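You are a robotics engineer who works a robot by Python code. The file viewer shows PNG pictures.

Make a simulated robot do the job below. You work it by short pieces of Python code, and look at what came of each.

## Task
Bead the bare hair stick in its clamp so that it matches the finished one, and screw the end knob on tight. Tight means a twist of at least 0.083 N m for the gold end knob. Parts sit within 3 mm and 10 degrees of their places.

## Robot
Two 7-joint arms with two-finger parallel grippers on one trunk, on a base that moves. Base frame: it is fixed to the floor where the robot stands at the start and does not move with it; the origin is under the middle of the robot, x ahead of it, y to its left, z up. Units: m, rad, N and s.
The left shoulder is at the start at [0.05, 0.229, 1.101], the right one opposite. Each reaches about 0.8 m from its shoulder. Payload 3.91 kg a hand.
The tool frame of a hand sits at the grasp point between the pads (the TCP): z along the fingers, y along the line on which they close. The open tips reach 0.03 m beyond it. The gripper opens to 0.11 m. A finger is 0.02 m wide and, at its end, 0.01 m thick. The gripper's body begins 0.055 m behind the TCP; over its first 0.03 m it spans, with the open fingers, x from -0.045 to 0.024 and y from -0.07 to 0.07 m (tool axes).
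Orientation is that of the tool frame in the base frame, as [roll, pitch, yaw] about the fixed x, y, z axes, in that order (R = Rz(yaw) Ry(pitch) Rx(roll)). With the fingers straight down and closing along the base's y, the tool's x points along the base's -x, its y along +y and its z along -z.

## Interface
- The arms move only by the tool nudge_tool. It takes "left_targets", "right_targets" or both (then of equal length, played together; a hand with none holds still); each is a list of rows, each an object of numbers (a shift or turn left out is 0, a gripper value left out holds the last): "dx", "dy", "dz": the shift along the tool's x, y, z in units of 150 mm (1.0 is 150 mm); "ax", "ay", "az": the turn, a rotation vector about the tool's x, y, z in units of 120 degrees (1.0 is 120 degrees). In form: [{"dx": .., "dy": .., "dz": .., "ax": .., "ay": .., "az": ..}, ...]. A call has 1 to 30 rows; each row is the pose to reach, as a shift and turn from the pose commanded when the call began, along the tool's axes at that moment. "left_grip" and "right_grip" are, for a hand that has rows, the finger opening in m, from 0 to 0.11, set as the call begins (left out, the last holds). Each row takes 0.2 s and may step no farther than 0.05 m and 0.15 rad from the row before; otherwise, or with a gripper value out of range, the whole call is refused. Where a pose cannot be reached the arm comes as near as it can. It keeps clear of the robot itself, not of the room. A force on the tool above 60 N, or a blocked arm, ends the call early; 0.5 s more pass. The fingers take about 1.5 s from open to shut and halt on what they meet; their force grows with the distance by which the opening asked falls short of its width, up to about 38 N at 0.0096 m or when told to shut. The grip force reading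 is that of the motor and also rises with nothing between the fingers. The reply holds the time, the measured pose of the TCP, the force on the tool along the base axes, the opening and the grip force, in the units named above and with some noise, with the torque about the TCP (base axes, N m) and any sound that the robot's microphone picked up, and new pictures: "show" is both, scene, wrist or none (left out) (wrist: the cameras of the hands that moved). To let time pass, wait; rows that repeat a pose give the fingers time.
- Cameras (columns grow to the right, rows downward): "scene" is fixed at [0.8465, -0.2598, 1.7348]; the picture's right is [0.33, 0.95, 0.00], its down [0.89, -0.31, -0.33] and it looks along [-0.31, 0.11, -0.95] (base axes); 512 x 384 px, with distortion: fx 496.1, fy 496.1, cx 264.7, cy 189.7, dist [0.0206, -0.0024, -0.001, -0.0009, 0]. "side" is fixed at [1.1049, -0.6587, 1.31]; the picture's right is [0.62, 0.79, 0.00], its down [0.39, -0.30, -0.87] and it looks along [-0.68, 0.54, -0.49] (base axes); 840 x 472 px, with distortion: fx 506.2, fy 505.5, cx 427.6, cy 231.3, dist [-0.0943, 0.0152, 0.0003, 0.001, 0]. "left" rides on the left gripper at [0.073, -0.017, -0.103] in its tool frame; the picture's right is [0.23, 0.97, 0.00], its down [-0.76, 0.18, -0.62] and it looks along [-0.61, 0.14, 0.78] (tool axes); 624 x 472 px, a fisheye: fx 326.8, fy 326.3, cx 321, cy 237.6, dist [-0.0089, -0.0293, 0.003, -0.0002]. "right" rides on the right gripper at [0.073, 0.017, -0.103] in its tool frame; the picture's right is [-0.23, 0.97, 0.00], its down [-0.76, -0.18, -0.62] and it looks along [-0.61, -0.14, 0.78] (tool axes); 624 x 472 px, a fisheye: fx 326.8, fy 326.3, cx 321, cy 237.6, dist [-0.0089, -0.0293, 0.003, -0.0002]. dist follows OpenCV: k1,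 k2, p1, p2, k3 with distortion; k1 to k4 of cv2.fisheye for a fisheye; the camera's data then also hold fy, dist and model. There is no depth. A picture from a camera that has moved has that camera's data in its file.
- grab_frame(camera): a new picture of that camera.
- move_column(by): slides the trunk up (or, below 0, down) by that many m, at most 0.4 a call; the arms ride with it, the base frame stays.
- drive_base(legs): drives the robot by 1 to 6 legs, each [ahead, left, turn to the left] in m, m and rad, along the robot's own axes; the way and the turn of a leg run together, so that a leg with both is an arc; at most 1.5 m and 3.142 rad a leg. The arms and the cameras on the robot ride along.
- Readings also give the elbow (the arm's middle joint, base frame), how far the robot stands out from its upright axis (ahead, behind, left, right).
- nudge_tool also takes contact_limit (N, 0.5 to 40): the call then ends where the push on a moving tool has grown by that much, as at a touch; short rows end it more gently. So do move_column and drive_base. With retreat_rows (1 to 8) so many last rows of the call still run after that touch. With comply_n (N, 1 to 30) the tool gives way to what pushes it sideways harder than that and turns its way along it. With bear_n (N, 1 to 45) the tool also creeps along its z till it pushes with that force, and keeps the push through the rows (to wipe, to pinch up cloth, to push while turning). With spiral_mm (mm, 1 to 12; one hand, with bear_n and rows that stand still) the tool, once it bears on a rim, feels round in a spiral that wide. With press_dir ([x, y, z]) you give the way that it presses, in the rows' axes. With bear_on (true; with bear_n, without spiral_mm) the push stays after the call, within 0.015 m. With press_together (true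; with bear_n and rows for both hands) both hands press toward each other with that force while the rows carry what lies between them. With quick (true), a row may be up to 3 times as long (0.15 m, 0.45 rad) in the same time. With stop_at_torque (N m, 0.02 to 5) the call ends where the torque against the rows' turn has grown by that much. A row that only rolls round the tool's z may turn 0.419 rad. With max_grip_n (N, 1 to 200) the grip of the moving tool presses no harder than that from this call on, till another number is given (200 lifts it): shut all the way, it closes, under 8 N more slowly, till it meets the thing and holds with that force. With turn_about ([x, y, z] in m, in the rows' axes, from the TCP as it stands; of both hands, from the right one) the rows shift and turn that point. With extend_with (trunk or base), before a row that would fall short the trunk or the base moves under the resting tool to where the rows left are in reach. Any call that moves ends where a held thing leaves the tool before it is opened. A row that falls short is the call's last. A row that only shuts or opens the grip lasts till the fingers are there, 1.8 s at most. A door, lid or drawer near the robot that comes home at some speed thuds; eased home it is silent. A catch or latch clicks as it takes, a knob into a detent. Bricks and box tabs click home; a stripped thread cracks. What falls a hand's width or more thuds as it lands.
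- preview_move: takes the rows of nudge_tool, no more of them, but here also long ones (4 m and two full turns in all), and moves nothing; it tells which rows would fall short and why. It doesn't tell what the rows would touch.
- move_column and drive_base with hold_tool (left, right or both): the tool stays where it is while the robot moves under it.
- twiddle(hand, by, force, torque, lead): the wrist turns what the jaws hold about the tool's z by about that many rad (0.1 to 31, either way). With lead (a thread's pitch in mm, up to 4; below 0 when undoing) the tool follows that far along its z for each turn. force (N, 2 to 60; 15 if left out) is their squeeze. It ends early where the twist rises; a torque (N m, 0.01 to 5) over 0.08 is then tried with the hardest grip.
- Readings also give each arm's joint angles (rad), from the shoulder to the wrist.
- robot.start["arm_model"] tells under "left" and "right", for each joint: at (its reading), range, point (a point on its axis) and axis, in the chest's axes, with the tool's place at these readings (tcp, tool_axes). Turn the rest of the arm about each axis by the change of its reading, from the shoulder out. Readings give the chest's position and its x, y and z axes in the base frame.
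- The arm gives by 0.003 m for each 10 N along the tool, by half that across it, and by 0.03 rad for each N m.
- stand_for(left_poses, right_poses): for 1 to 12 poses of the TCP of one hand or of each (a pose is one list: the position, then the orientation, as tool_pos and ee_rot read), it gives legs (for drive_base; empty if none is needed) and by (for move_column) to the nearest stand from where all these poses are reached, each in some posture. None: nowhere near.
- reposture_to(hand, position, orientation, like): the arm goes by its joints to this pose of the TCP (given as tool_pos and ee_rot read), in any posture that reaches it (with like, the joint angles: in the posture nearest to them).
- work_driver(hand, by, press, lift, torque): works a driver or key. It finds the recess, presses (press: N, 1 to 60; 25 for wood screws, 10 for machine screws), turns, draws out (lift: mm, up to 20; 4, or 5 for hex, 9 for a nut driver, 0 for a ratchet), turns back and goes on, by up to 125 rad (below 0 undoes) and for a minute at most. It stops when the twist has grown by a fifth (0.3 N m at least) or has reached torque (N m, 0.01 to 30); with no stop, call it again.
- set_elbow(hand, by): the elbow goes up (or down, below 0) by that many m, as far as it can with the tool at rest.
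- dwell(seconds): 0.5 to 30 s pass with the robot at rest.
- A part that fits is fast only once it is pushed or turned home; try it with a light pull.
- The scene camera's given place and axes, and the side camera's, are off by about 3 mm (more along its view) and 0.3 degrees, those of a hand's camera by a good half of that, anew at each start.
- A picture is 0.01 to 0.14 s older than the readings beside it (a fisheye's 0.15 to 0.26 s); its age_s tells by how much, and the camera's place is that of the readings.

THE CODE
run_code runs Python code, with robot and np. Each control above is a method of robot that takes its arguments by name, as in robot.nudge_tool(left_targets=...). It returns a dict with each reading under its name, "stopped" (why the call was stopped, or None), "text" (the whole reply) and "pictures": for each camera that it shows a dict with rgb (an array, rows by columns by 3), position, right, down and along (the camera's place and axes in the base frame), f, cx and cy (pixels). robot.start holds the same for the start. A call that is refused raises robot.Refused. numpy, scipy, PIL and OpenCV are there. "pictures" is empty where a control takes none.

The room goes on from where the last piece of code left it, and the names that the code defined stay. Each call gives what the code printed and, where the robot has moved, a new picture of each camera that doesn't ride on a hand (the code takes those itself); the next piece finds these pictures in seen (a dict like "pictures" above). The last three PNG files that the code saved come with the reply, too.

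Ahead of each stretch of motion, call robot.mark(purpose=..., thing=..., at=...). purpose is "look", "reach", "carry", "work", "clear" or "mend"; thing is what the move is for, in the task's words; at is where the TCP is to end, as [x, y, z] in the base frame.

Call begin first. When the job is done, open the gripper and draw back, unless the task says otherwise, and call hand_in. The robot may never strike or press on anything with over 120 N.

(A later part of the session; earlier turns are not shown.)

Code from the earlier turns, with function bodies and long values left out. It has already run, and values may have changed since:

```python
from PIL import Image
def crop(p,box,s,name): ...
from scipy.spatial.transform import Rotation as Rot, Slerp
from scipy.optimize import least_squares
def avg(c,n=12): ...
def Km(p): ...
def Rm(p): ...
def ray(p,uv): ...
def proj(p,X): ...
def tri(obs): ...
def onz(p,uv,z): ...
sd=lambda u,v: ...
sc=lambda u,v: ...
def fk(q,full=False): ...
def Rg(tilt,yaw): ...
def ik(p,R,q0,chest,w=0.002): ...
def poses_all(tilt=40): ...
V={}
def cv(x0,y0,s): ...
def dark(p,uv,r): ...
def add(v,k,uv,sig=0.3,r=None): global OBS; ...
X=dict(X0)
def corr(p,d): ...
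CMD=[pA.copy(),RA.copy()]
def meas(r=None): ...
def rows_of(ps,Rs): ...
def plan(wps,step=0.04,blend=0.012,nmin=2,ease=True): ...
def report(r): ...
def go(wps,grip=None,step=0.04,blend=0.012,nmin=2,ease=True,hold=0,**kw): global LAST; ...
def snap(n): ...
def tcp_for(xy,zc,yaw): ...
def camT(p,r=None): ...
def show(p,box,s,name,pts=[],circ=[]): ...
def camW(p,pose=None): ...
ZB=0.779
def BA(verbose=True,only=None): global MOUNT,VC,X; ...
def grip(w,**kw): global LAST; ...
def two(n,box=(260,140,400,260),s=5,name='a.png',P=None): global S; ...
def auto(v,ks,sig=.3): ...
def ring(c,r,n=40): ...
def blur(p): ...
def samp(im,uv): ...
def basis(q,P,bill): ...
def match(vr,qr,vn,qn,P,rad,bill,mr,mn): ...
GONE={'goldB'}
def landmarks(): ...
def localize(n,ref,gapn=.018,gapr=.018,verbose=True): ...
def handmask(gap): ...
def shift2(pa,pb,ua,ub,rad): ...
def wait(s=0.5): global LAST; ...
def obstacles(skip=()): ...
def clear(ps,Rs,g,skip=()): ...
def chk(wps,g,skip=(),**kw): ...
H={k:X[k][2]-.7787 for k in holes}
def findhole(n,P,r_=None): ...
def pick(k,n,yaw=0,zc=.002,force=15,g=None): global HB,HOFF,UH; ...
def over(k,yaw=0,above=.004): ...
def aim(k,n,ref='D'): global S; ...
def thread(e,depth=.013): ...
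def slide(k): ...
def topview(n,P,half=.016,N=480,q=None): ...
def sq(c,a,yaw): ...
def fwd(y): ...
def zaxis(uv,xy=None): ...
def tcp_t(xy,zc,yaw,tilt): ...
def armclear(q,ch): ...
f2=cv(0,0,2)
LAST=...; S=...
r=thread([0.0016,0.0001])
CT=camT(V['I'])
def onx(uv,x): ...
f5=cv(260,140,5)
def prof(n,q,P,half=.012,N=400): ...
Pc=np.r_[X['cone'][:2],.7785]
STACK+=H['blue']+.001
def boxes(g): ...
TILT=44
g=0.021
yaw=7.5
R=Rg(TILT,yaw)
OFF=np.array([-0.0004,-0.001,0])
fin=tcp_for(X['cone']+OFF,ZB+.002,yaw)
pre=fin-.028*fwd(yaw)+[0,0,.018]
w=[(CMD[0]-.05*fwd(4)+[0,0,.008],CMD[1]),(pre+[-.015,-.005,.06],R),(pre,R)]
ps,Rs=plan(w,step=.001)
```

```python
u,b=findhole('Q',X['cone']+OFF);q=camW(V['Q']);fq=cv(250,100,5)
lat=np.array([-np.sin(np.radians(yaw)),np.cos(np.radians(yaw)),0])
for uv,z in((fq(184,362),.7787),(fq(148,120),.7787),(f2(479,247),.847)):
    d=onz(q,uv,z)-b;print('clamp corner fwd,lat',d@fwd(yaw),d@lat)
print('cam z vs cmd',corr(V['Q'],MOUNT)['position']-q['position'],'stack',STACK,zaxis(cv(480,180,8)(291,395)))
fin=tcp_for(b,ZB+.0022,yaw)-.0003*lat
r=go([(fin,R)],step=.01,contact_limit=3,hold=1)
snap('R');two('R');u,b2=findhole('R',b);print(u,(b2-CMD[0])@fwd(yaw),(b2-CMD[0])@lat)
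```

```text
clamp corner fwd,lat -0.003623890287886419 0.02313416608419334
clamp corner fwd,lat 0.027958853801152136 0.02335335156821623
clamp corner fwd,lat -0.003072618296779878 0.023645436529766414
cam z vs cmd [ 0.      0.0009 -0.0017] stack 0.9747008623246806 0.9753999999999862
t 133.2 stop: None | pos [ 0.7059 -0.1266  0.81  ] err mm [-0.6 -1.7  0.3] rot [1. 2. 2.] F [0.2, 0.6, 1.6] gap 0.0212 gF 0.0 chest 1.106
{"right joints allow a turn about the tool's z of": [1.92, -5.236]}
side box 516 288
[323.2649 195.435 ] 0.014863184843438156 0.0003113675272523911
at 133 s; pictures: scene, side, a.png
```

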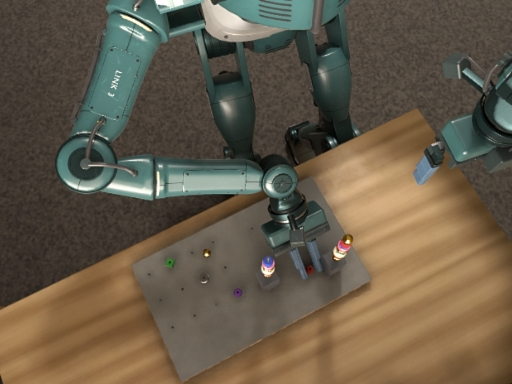

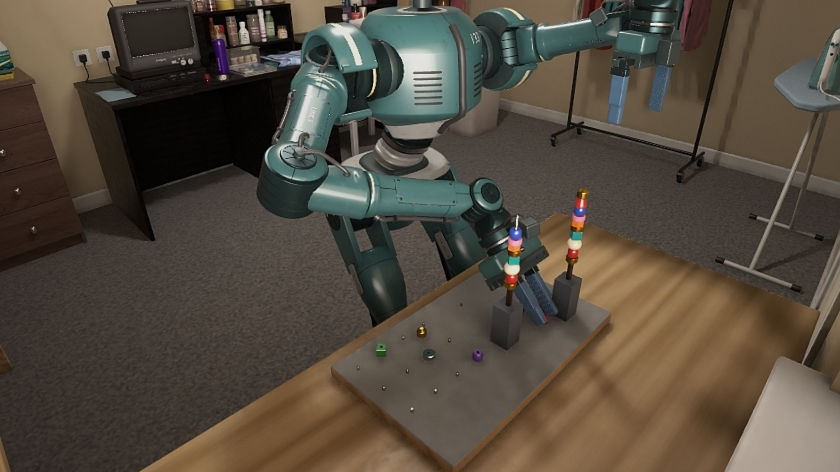

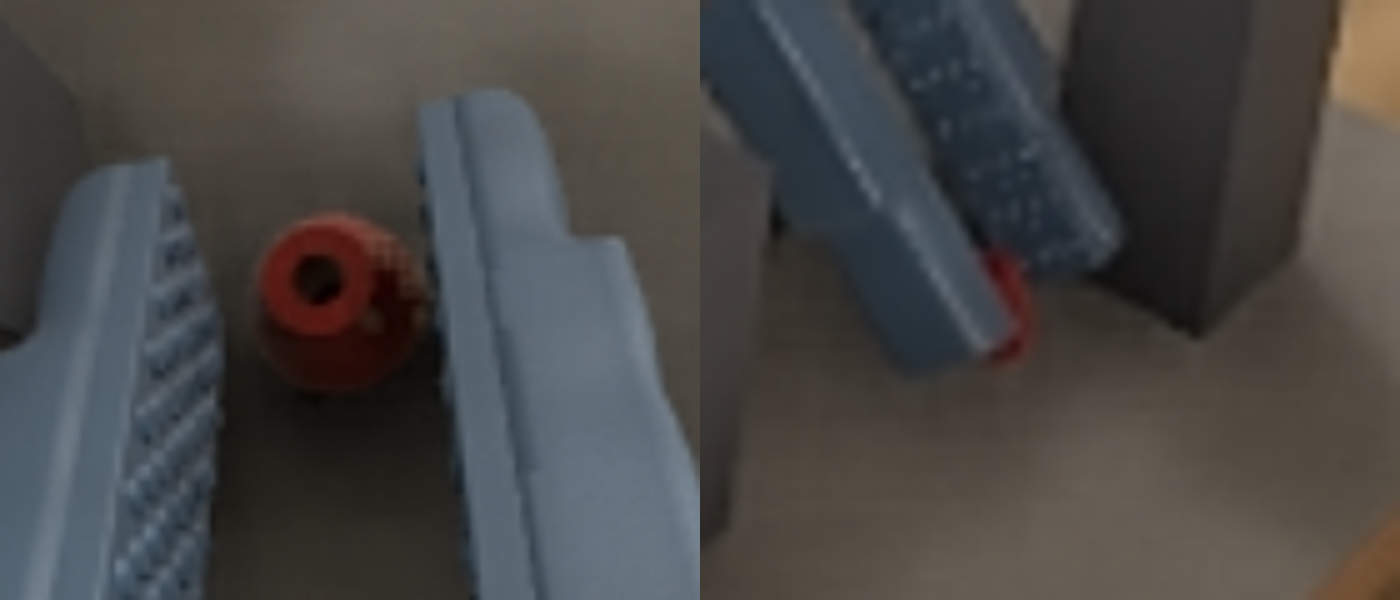

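```python
r=grip(0,max_grip_n=12);HB=CMD[0][2]-ZB
snap('coneg');UH,b3=findhole('coneg',b2);HOFF=R.T@(b3-CMD[0]);print('hole px',UH,'offset',b3-CMD[0]);GONE.add('cone')
two('coneg',(295,165,355,225),12)
```

```text
t 134.0 stop: None | pos [ 0.706  -0.1267  0.81  ] err mm [-0.5 -1.8  0.3] rot [1. 2. 2.] F [0.2, 0.4, 0.0] gap 0.0152 gF 10.1 chest 1.1059
{'left_mean force': [-0.1, 0.01, 0.04], 'right_mean force': [0.33, 0.1, -0.04], "right joints allow a turn about the tool's z of": [1.92, -5.236]}
hole px [323.2821 196.5702] offset [ 0.0142  0.0023 -0.0187]
side box 516 282
at 134 s; pictures: scene, side, a.png
```

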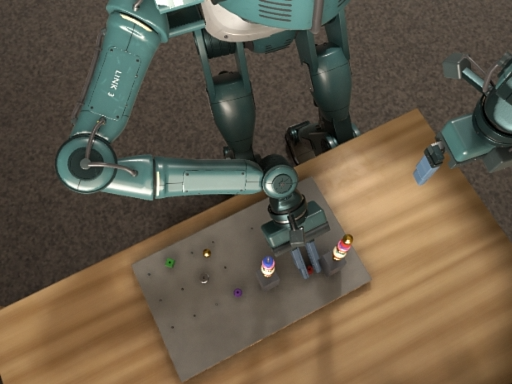

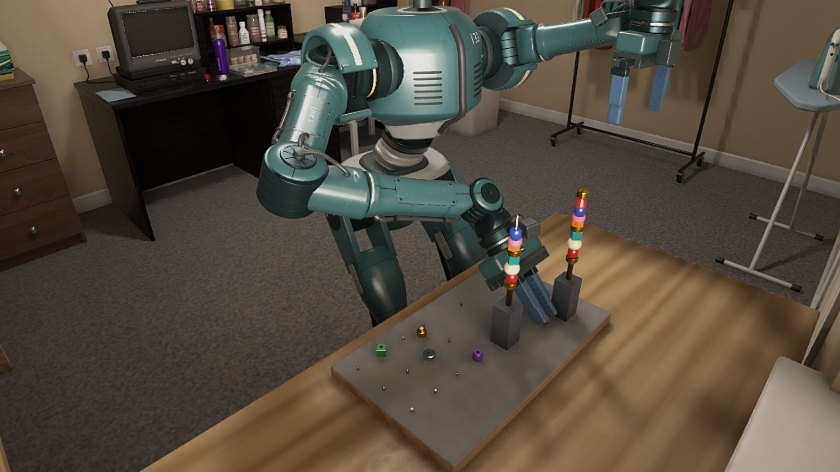

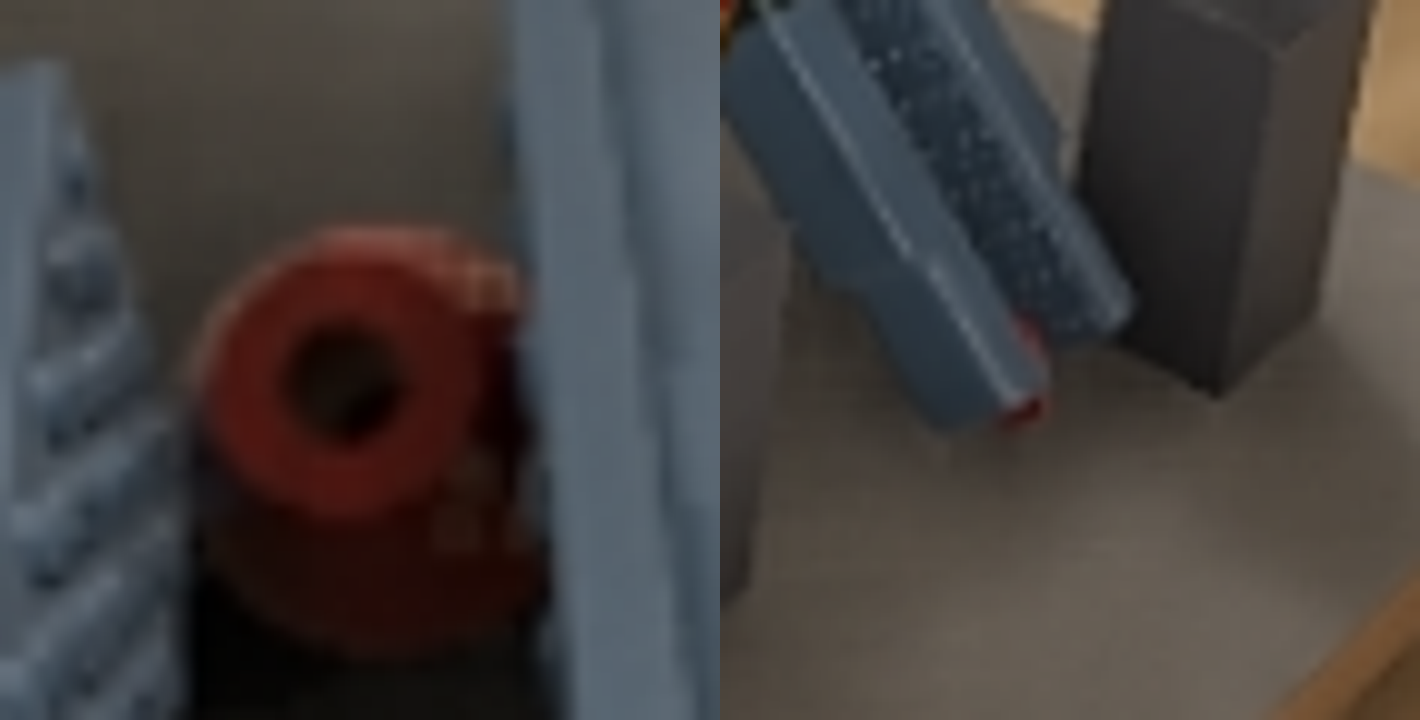

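```python
STACK=0.9757
p,R2=over('cone',4);p+=[.0008,0,0]
w=[(CMD[0]+[0,0,.02]-.006*fwd(yaw),CMD[1]),(CMD[0]+[0,0,.07]-.03*fwd(yaw),CMD[1]),(p+[-.04,.02,.0],R2),(p+[-.022,.01,.013],R2),(p+[0,0,.011],R2),(p,R2)]
if chk(w,0.0152,skip=['pincone'])>0.003:
    robot.mark(purpose='carry',thing='red cone bead',at=[p[0],p[1],STACK+HB])
    r=go(w,step=.025,blend=.007,hold=2)
    if not r['stopped']: e=aim('cone','coneo')
```

```text
[('finclamp', 0.0042, 'fin-1'), ('bare', 0.0091, 'tip-1'), ('bareclamp', 0.0146, 'body'), ('fin', 0.0204, 'tip-1'), ('pincream', 0.0366, 'body')]
t 137.5 stop: None | pos [ 0.6999 -0.2071  1.0312] err mm [ 0.3  0.1 -0.1] rot [ 5. -2.  1.] F [0.1, -0.1, 0.6] gap 0.0151 gF 10.2 chest 1.103
{'left_mean force': [-0.05, 0.14, 0.23], 'right_mean force': [-0.41, -0.16, -0.37], "right joints allow a turn about the tool's z of": [1.92, -4.363]}
n 10 rms 0.42 cam vs cmd [-0.21 -0.62  1.55] [ 6.3 -1.1 -2.4]
hole px now [322.7654 195.7376] was [323.2821 196.5702] | needed by pictures mm [0.5367 1.1905]
at 138 s; pictures: scene, side, a.png
```

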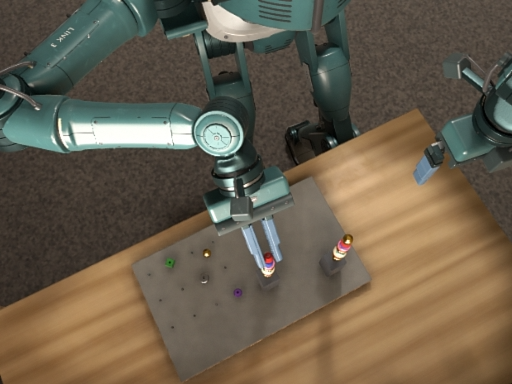

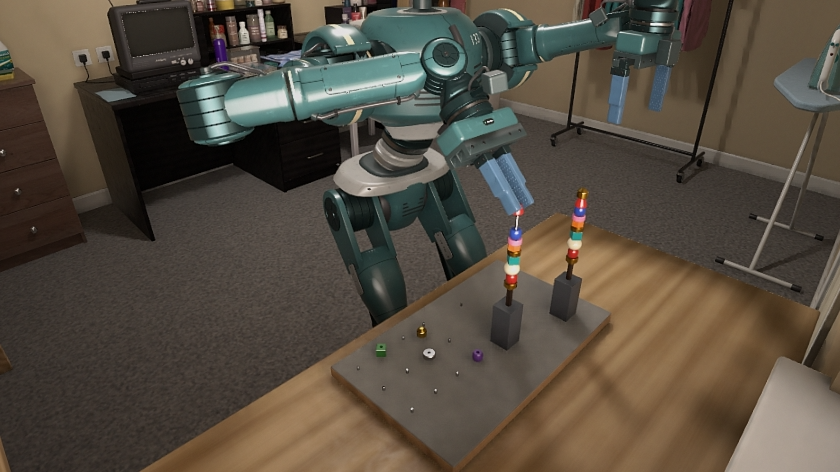

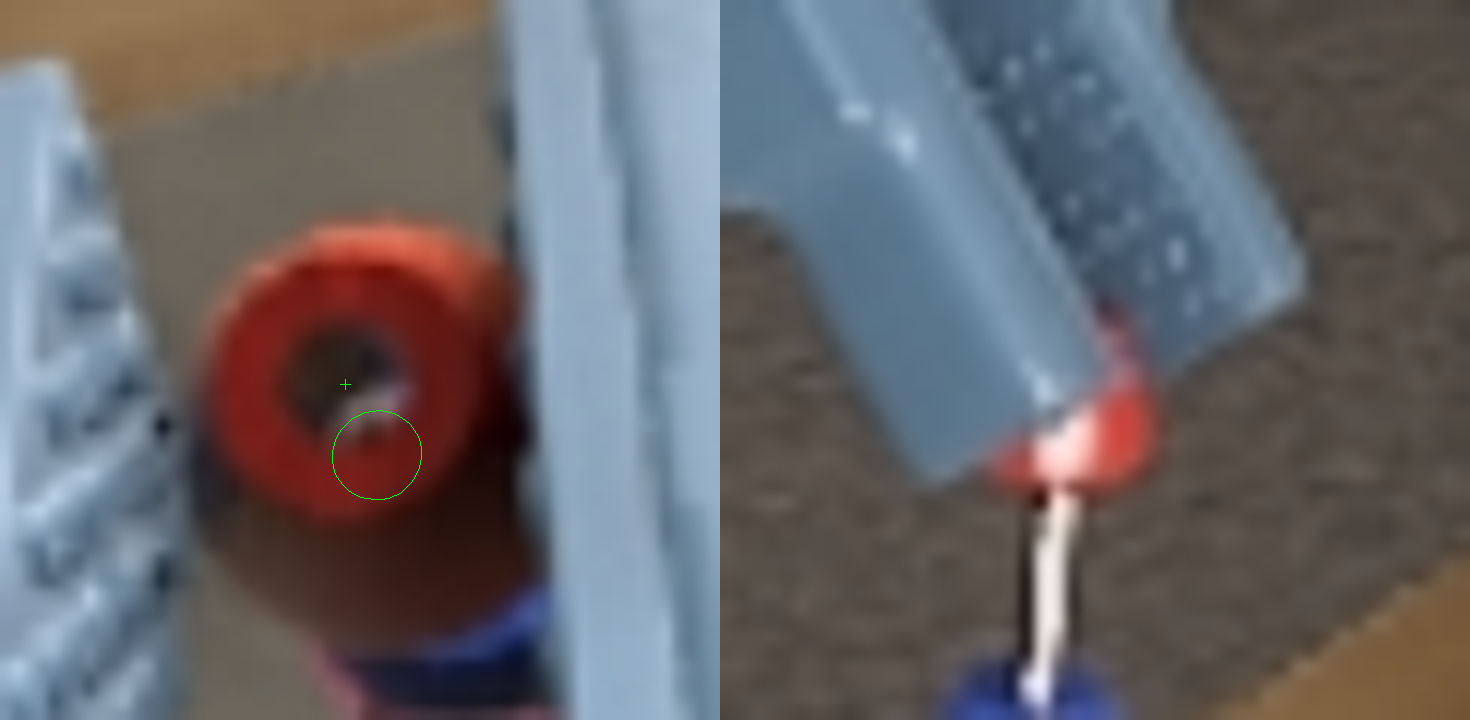

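```python
r=thread([0.0003,0.001],depth=CMD[0][2]-(STACK+HB+.001))
if not r['stopped']: snap('cones');two('cones',(295,165,355,225),12)
else: print(r['text']);wait();e=aim('cone','coneo3')
Pk=np.r_[X['knob'][:2],.7785]
def prof(n,q,P,s=15,hw=22):
    c=proj(q,P+[0,0,.006]).round().astype(int)
    return show(V[n],(c[0]-hw,c[1]-hw,c[0]+hw,c[1]+hw),s,'b.png',[],[proj(q,ring(P,.008)),proj(q,ring(P+[0,0,.009],.008)),proj(q,ring(P+[0,0,.015],.003))])
Image.fromarray(np.hstack([prof('C',VC['C'],Pk),prof('side',VC['side'],Pk,30,11)])).save('b.png')
Pk=np.r_[X['knobF'][:2],.989]
Image.fromarray(np.hstack([prof('A',VC['A'],Pk),prof('side',VC['side'],Pk,30,11)])).save('c.png')
```

```text
t 141.0 stop: None | pos [ 0.6991 -0.2064  1.0073] err mm [-0.8 -0.2 -0.1] rot [ 5. -3. -3.] F [1.0, -1.0, 1.1] gap 0.0151 gF 10.1 chest 1.103
{"right joints allow a turn about the tool's z of": [1.92, -4.538]}
side box 490 188
at 141 s; pictures: scene, side, a.png, b.png, c.png
```

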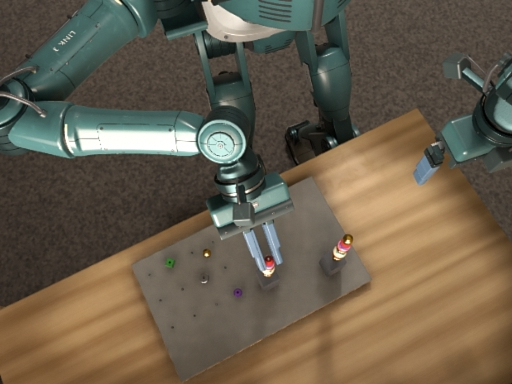

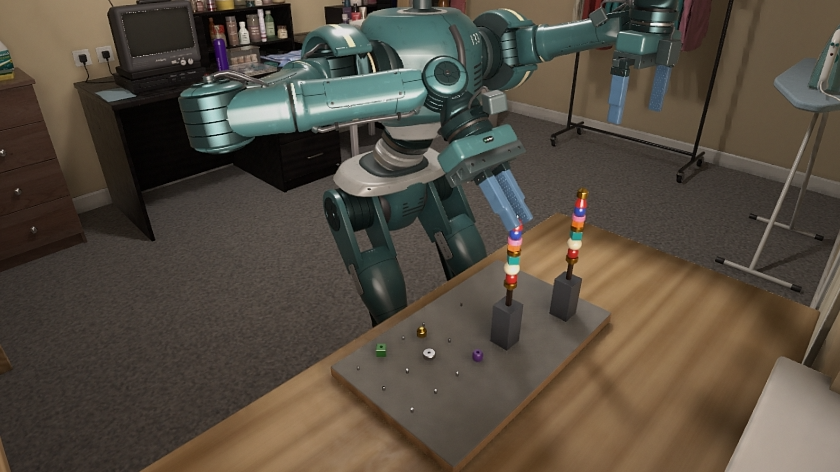

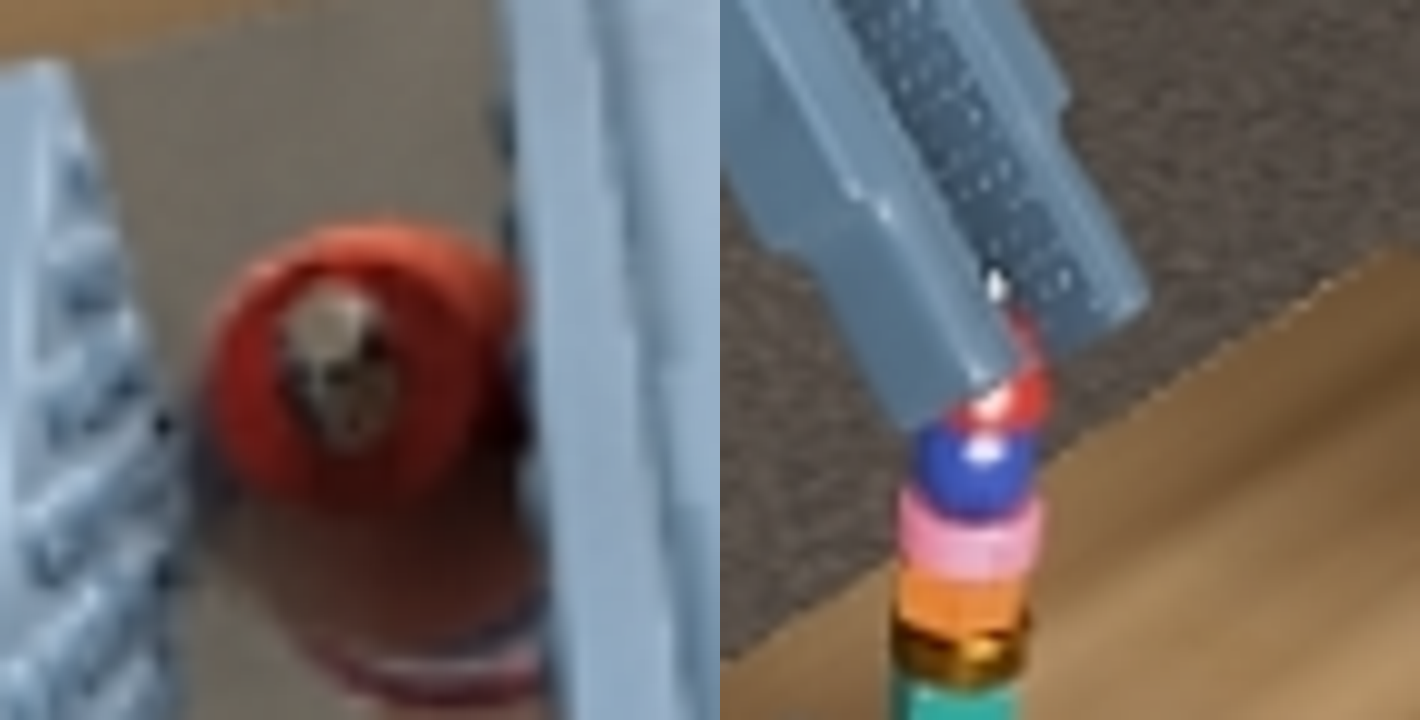

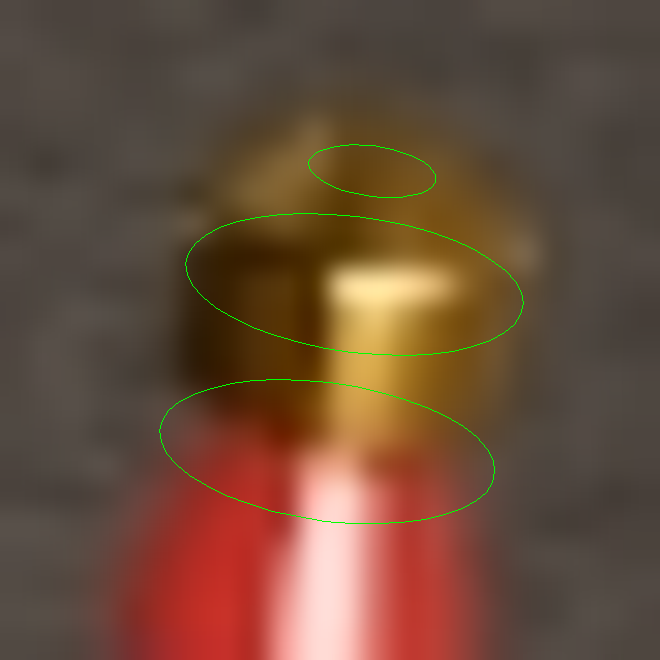

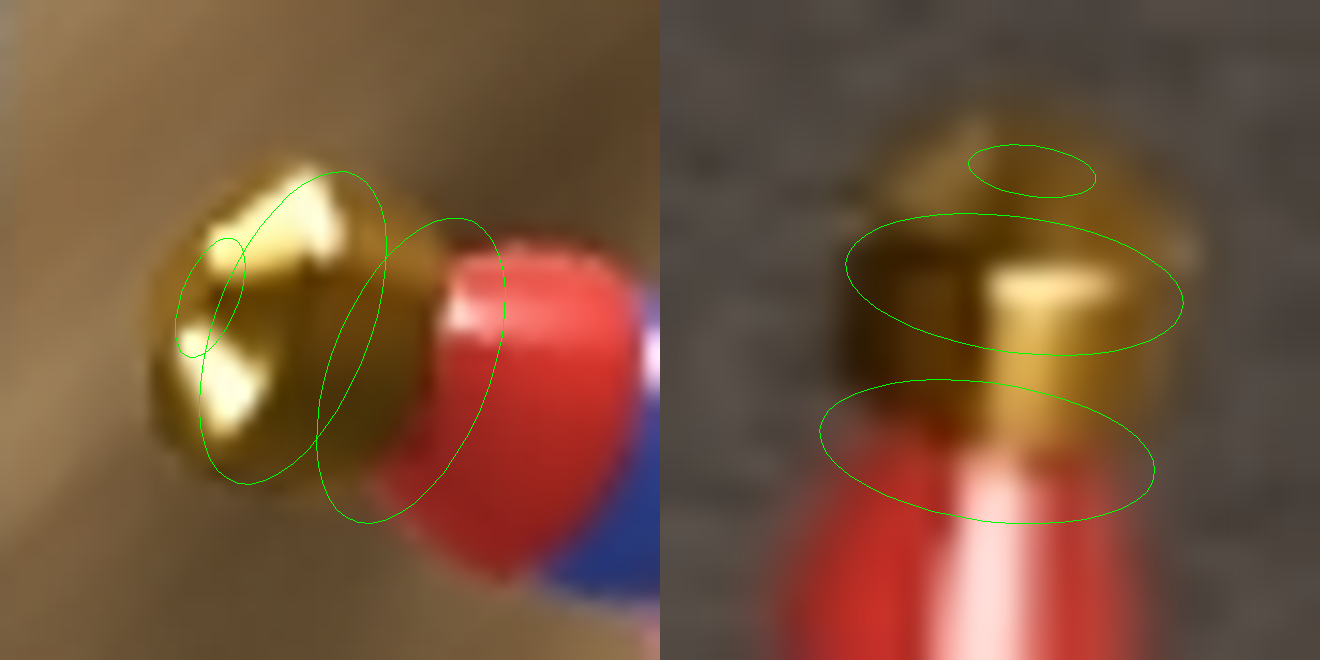

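```python
STACK+=.013
g=0.024;R=Rg(0,0)
fin=np.r_[(X['knob']+OFF)[:2],ZB+.002+.03]
print(clear([fin-OFF],[R],g,skip=['knob']))
pre=fin+[0,0,.028]
w=[(CMD[0]-.045*fwd(4)+[0,0,.008],CMD[1]),(pre+[0,0.003,.04],R),(pre,R)]
print(robot.preview_move(right_targets=rows_of(*plan(w,step=.03)))['text'])
ps,Rs=plan(w,step=.001);cl=[float(clear([p_],[R_],g,skip=['knob'])[0][1][0]) for p_,R_ in zip(ps,Rs)];print(cl)
if min(cl[5:])>.012:
    robot.mark(purpose='clear',thing='red cone bead',at=list(CMD[0]))
    grip(g)
    robot.mark(purpose='reach',thing='gold end knob',at=list(fin))
    go(w,step=0.03,hold=2)
    snap('T');two('T',(260,110,400,250));crop(V['T'],(0,0,624,472),2,'b.png');crop(S,(480,180,610,320),8,'c.png')
```

```text
[('p9', (np.float64(0.0028), 'tip1')), ('p8', (np.float64(0.0056), 'tip-1')), ('silver', (np.float64(0.024), 'tip1')), ('p6', (np.float64(0.0254), 'tip-1')), ('pingoldB', (np.float64(0.0368), 'tip-1'))]
every row is in reach
[0.0008, 0.0026, 0.007, 0.015, 0.0212, 0.0234, 0.0243, 0.0265, 0.029, 0.0314, 0.034, 0.0372, 0.0407, 0.0446, 0.0484, 0.0523, 0.0563, 0.0601, 0.0556, 0.0519, 0.0492, 0.0478, 0.047, 0.0467, 0.0468, 0.0473, 0.0436, 0.0336, 0.0274, 0.0251]
t 141.6 stop: None | pos [ 0.699  -0.2065  1.0073] err mm [-0.9 -0.3 -0.1] rot [ 6. -2.  0.] F [0.0, -0.5, 0.1] gap 0.0239 gF 0.0 chest 1.103
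{'left_mean force': [-0.06, -0.03, -0.02], 'right_mean force': [0.08, 0.01, 0.34], "right joints allow a turn about the tool's z of": [1.92, -4.538]}
t 144.9 stop: None | pos [ 0.6241 -0.299   0.8379] err mm [-1.2  0.5 -1.1] rot [-1. -2. -2.] F [-0.8, 0.6, 0.1] gap 0.0239 gF 0.1 chest 1.1077
{'left_mean force': [-0.03, -0.02, -0.3], 'right_mean force': [0.21, 0.17, -0.31], "right joints allow a turn about the tool's z of": [2.094, -3.84]}
side box 390 285
at 145 s; pictures: scene, side, a.png, b.png, c.png
```

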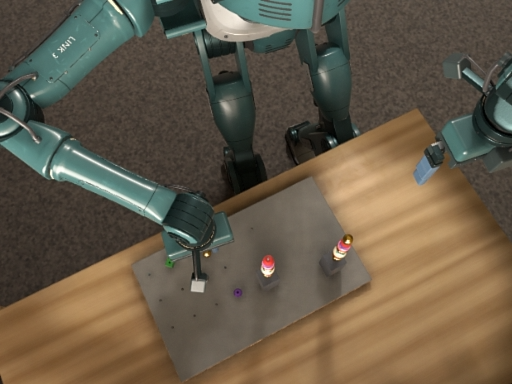

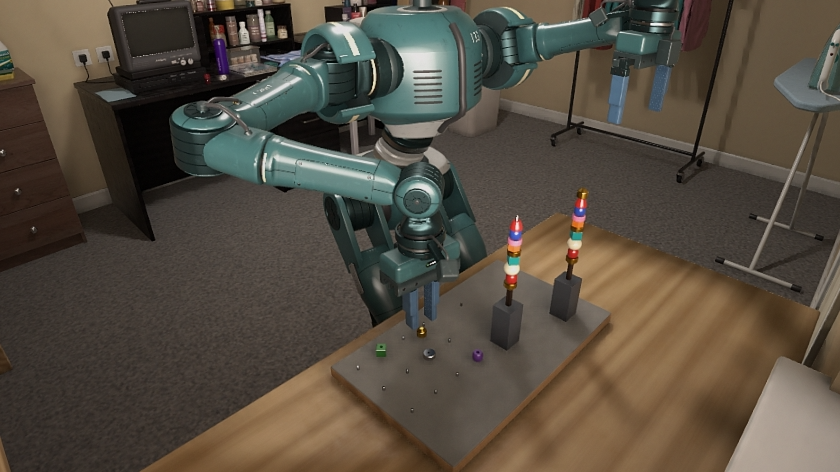

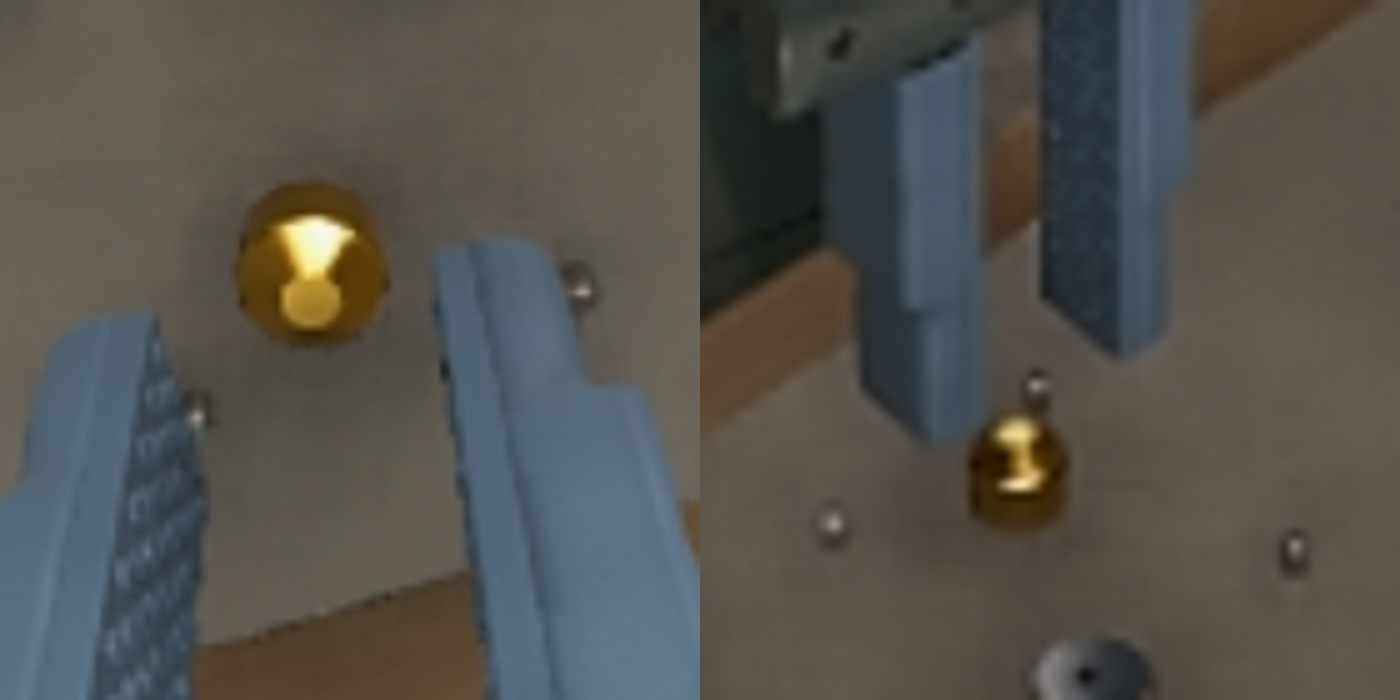

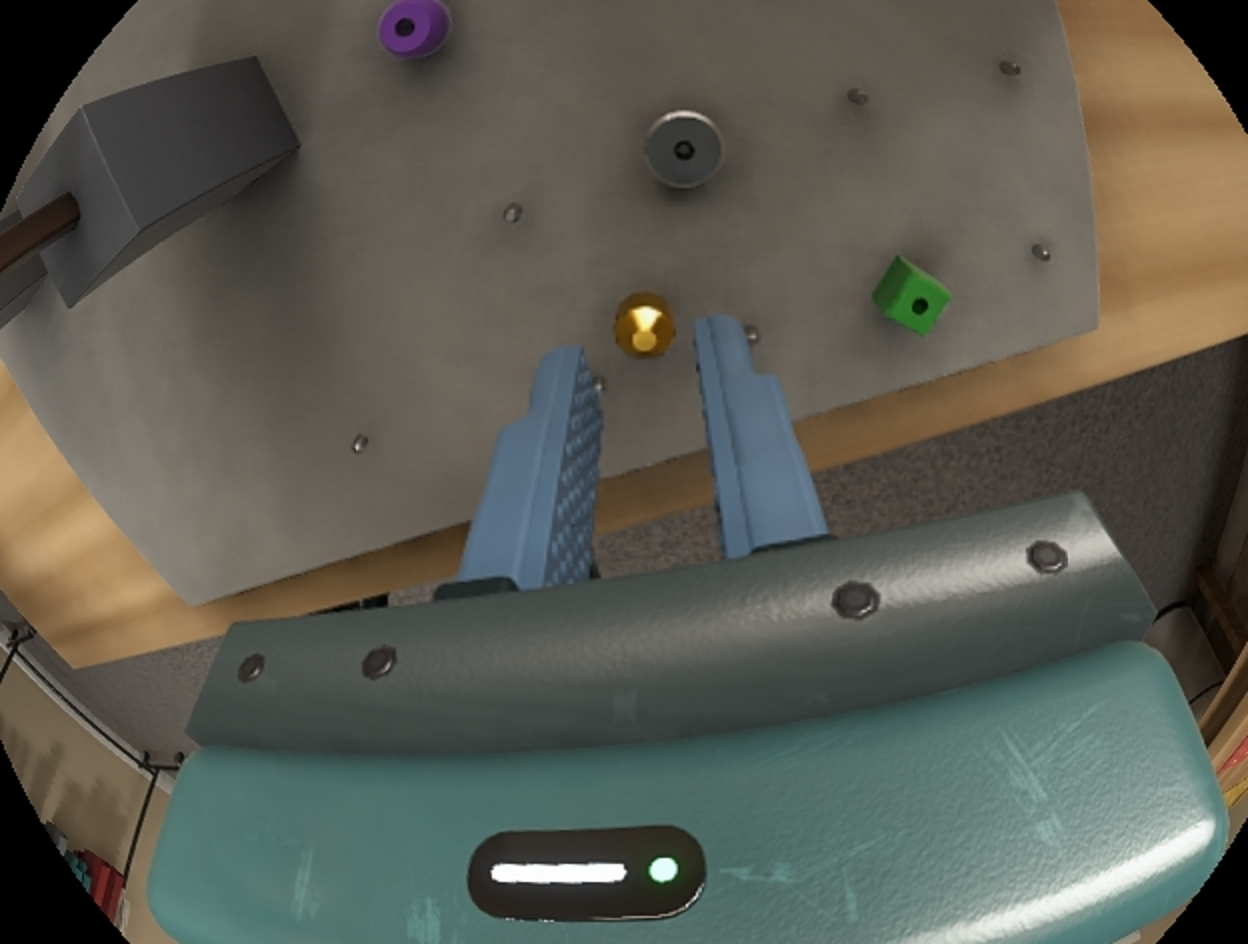

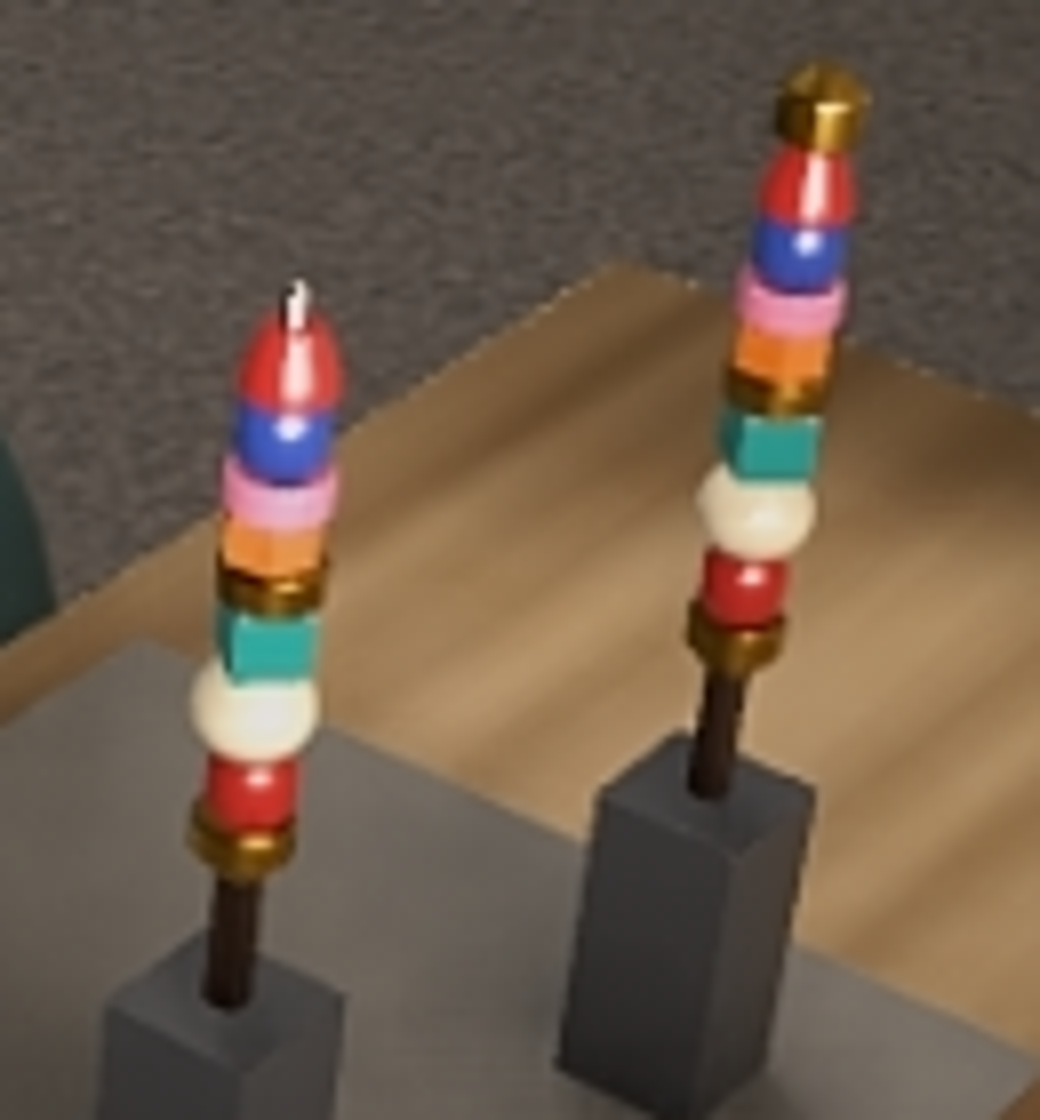

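```python
def pnp(n,ob):
    q0_=corr(V[n],MOUNT)
    def f_(d): return np.r_[d/np.r_[[.0012]*3,[.004]*3],((proj(corr(q0_,d),[o[0] for o in ob])-[o[1] for o in ob])/np.array([o[2] for o in ob])[:,None]).ravel()]
    s=least_squares(f_,np.zeros(6),x_scale=1e-3,loss='soft_l1',f_scale=1.5);q=corr(q0_,s.x);c=camW(V[n])
    print('rms %.2f'%np.sqrt(np.mean(s.fun**2)),'cam vs cmd',((q['position']-c['position'])*1e3).round(2),(Rot.from_matrix(Rm(q)@Rm(c).T).as_rotvec()*1e3).round(1));return q
def toolpose(q):
    c=camT(V['A']);R=Rm(q)@Rm(c).T;return q['position']-R@c['position'],R
ob=[(X['purple'],dark(V['T'],f2(404,27),7),.3),(X['green'],dark(V['T'],f2(920,305),6),.3),(X['silver'],dark(V['T'],f2(684,150),7),.5),(X['cl1'],f2(300,146),.6)]+[(X[k],f2(*u),.7) for k,u in dict(p4=(857,96),p5=(1010,68),p6=(512,212),p7=(360,443),p9=(752,334)).items()]
VC['T']=pnp('T',ob)
ft=cv(260,110,5)
Kt,e_=tri([(VC['T'],ft(311,302)),(VC['C'],f2(911,493)),(VC['B'],f2(880,492)),(VC['side'],cv(390,285,10)(316,428))]);print(Kt,e_,X['knob'])
pT,RT=toolpose(VC['T']);print(pT,CMD[0])
def kn(q,P,r=.0083): return [proj(q,ring(P,r)),proj(q,ring(P+[0,0,.009],r)),proj(q,ring(P+[0,0,HK],.0033))]
HK=Kt[2]-.7785;Pk=np.r_[Kt[:2],.7785]
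def prof(n,q,P,s=15,hw=22,p=None):
    c=proj(q,P+[0,0,.006]).round().astype(int)
    return show(p or V[n],(c[0]-hw,c[1]-hw,c[0]+hw,c[1]+hw),s,'a.png',[],kn(q,P))
Image.fromarray(np.hstack([prof('T',VC['T'],Pk,11),prof('C',VC['C'],Pk,11),prof('side',VC['side'],Pk,22,11)])).save('a.png')
```

```text
rms 0.79 cam vs cmd [-0.79  0.17 -1.43] [ 3.5 -2.6 -4.7]
[ 0.626  -0.2982  0.7939] [0.0002 0.0005 0.0001 0.0002] [ 0.6257 -0.2985  0.7852]
[ 0.6248 -0.2986  0.8374] [ 0.6253 -0.2995  0.839 ]
at 145 s; pictures: a.png
```

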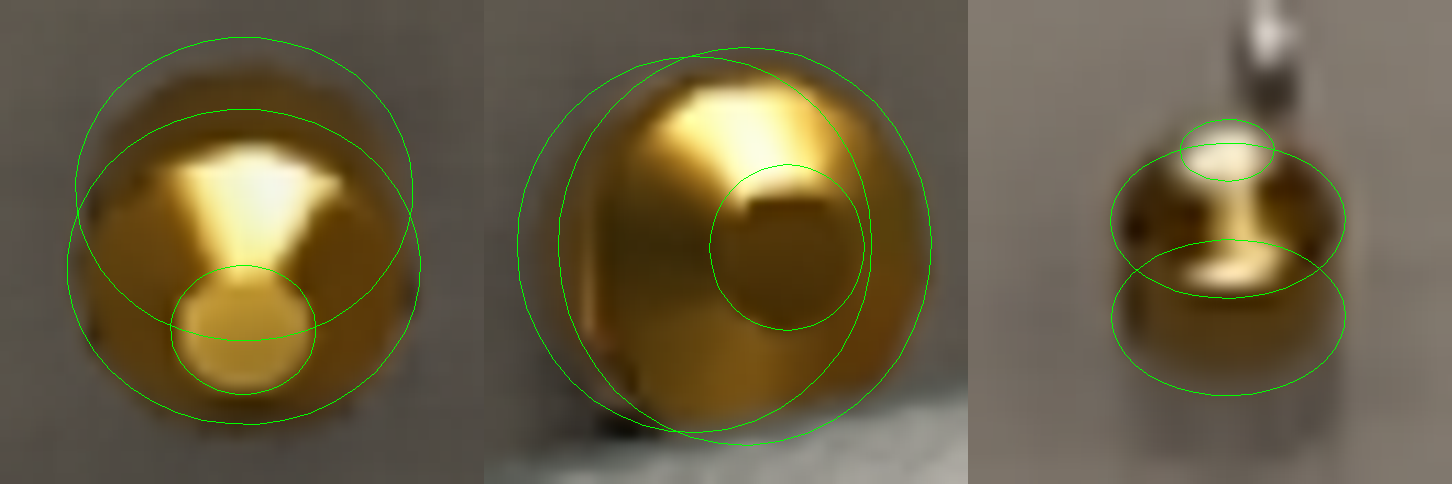

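```python
Kc=np.array([.6256,-.2983,.7792]);HK=.0146
def kn(q,P,r=.0076): return [proj(q,ring(P,r)),proj(q,ring(P+[0,0,.0098],r)),proj(q,ring(P+[0,0,HK],.0031))]
fin=np.r_[CMD[0][:2]+Kc[:2]-pT[:2],.812]
r=go([(fin,R)],step=.015,contact_limit=3,hold=1)
snap('U');two('U',(295,160,355,220),12)
q=corr(V['U'],MOUNT)
mr=handmask(.024);ob=[]
for k,rad in [('green',.008),('silver',.012),('p4',.005),('p5',.005),('p6',.005),('p7',.005),('cl1',.005),('purple',.008)]:
    m=match(V['T'],VC['T'],V['U'],q,X[k],rad,False,mr,mr)
    if m and m[1]>.7: ob.append((X[k],m[0],.4));print(k,m)
VC['U']=pnp('U',ob);pU,RU=toolpose(VC['U']);print(pU,(RU.T@(Kc-pU))*1e3)
```

```text
t 146.6 stop: None | pos [ 0.6252 -0.3005  0.8114] err mm [-0.8 -1.3 -0.6] rot [-1. -4. -2.] F [-0.4, -0.6, -1.0] gap 0.0239 gF 0.0 chest 1.1077
{"right joints allow a turn about the tool's z of": [2.094, -3.84]}
side box 391 297
green (array([479.0684, 181.4383]), np.float64(0.9849531465431296))
silver (array([346.4222,  90.9079]), np.float64(0.9700763429118817))
p4 (array([447.5089,  60.0886]), np.float64(0.9626295678150091))
p5 (array([532.3158,  45.0309]), np.float64(0.9375541355475087))
p6 (array([245.0337, 128.3566]), np.float64(0.7418660223140656))
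p7 (array([166.1284, 252.9271]), np.float64(0.9430422954561218))
cl1 (array([124.8807,  87.8885]), np.float64(0.9917383990486803))
rms 0.42 cam vs cmd [ 0.07 -0.05 -1.46] [ 0.8 -6.7 -3.5]
[ 0.6269 -0.2989  0.8101] [-1.4723 -0.5599 30.8592]
at 147 s; pictures: scene, side, a.png
```

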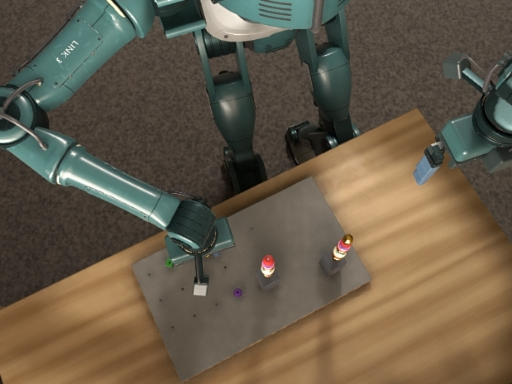

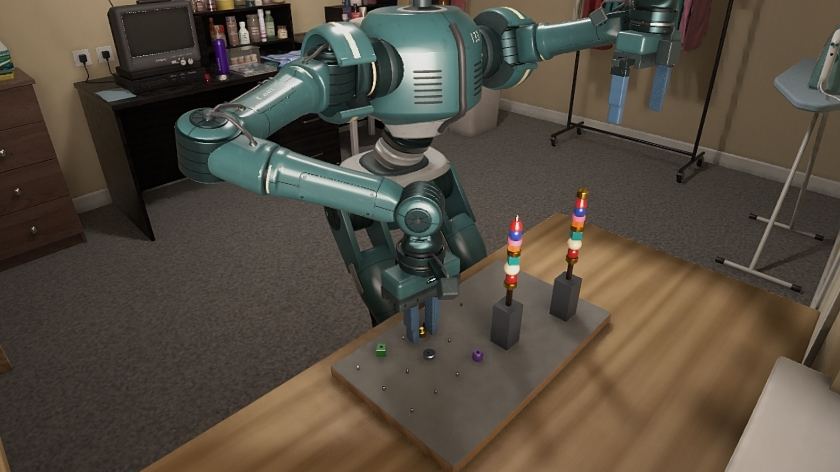

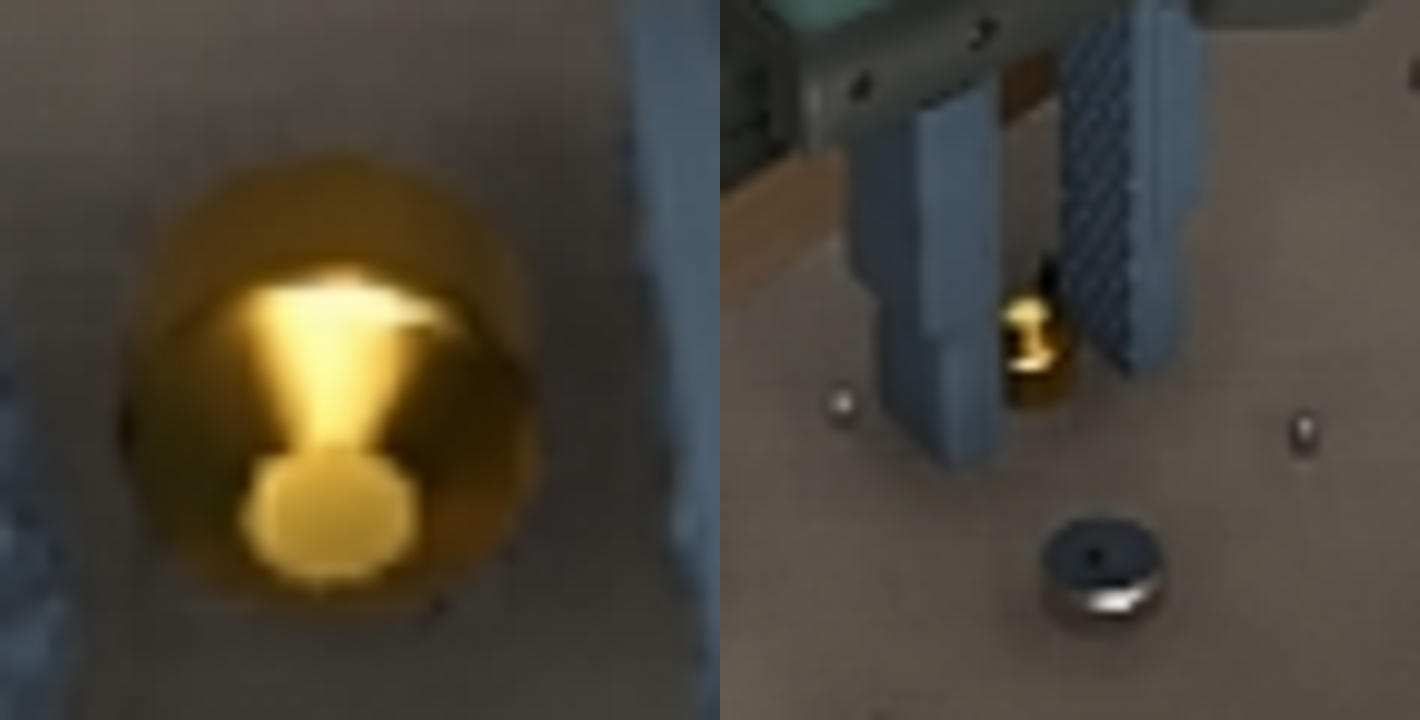

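```python
fu=cv(295,160,12);CT=camT(V['U'])
print([(onz(CT,fu(332,513),z)*1e3).round(2) for z in(.0153,.0163,.0173)])
print('from camera reading',toolpose(corr(V['U'],MOUNT))[0],toolpose(corr(V['T'],MOUNT))[0])
S=avg('side',16);qs=VC['side']
pad=lambda y:proj(qs,[pU+RU@[x,y,z] for x,z in((-.01,.03),(.01,.03),(.01,-.01),(-.01,-.01))])
im1=show(S,(400,305,445,350),20,'a.png',[],kn(qs,Kc)+[pad(.013),pad(-.013)])
im2=show(V['U'],(300,165,345,225),15,'a.png',[],kn(VC['U'],Kc))
Image.fromarray(np.hstack([im1,im2])).save('a.png')
```

```text
[array([-0.55, -0.43, 15.3 ]), array([-1.17, -0.57, 16.3 ]), array([-1.79, -0.71, 17.3 ])]
from camera reading [ 0.6258 -0.2995  0.8114] [ 0.6251 -0.2989  0.8372]
at 147 s; pictures: a.png
```

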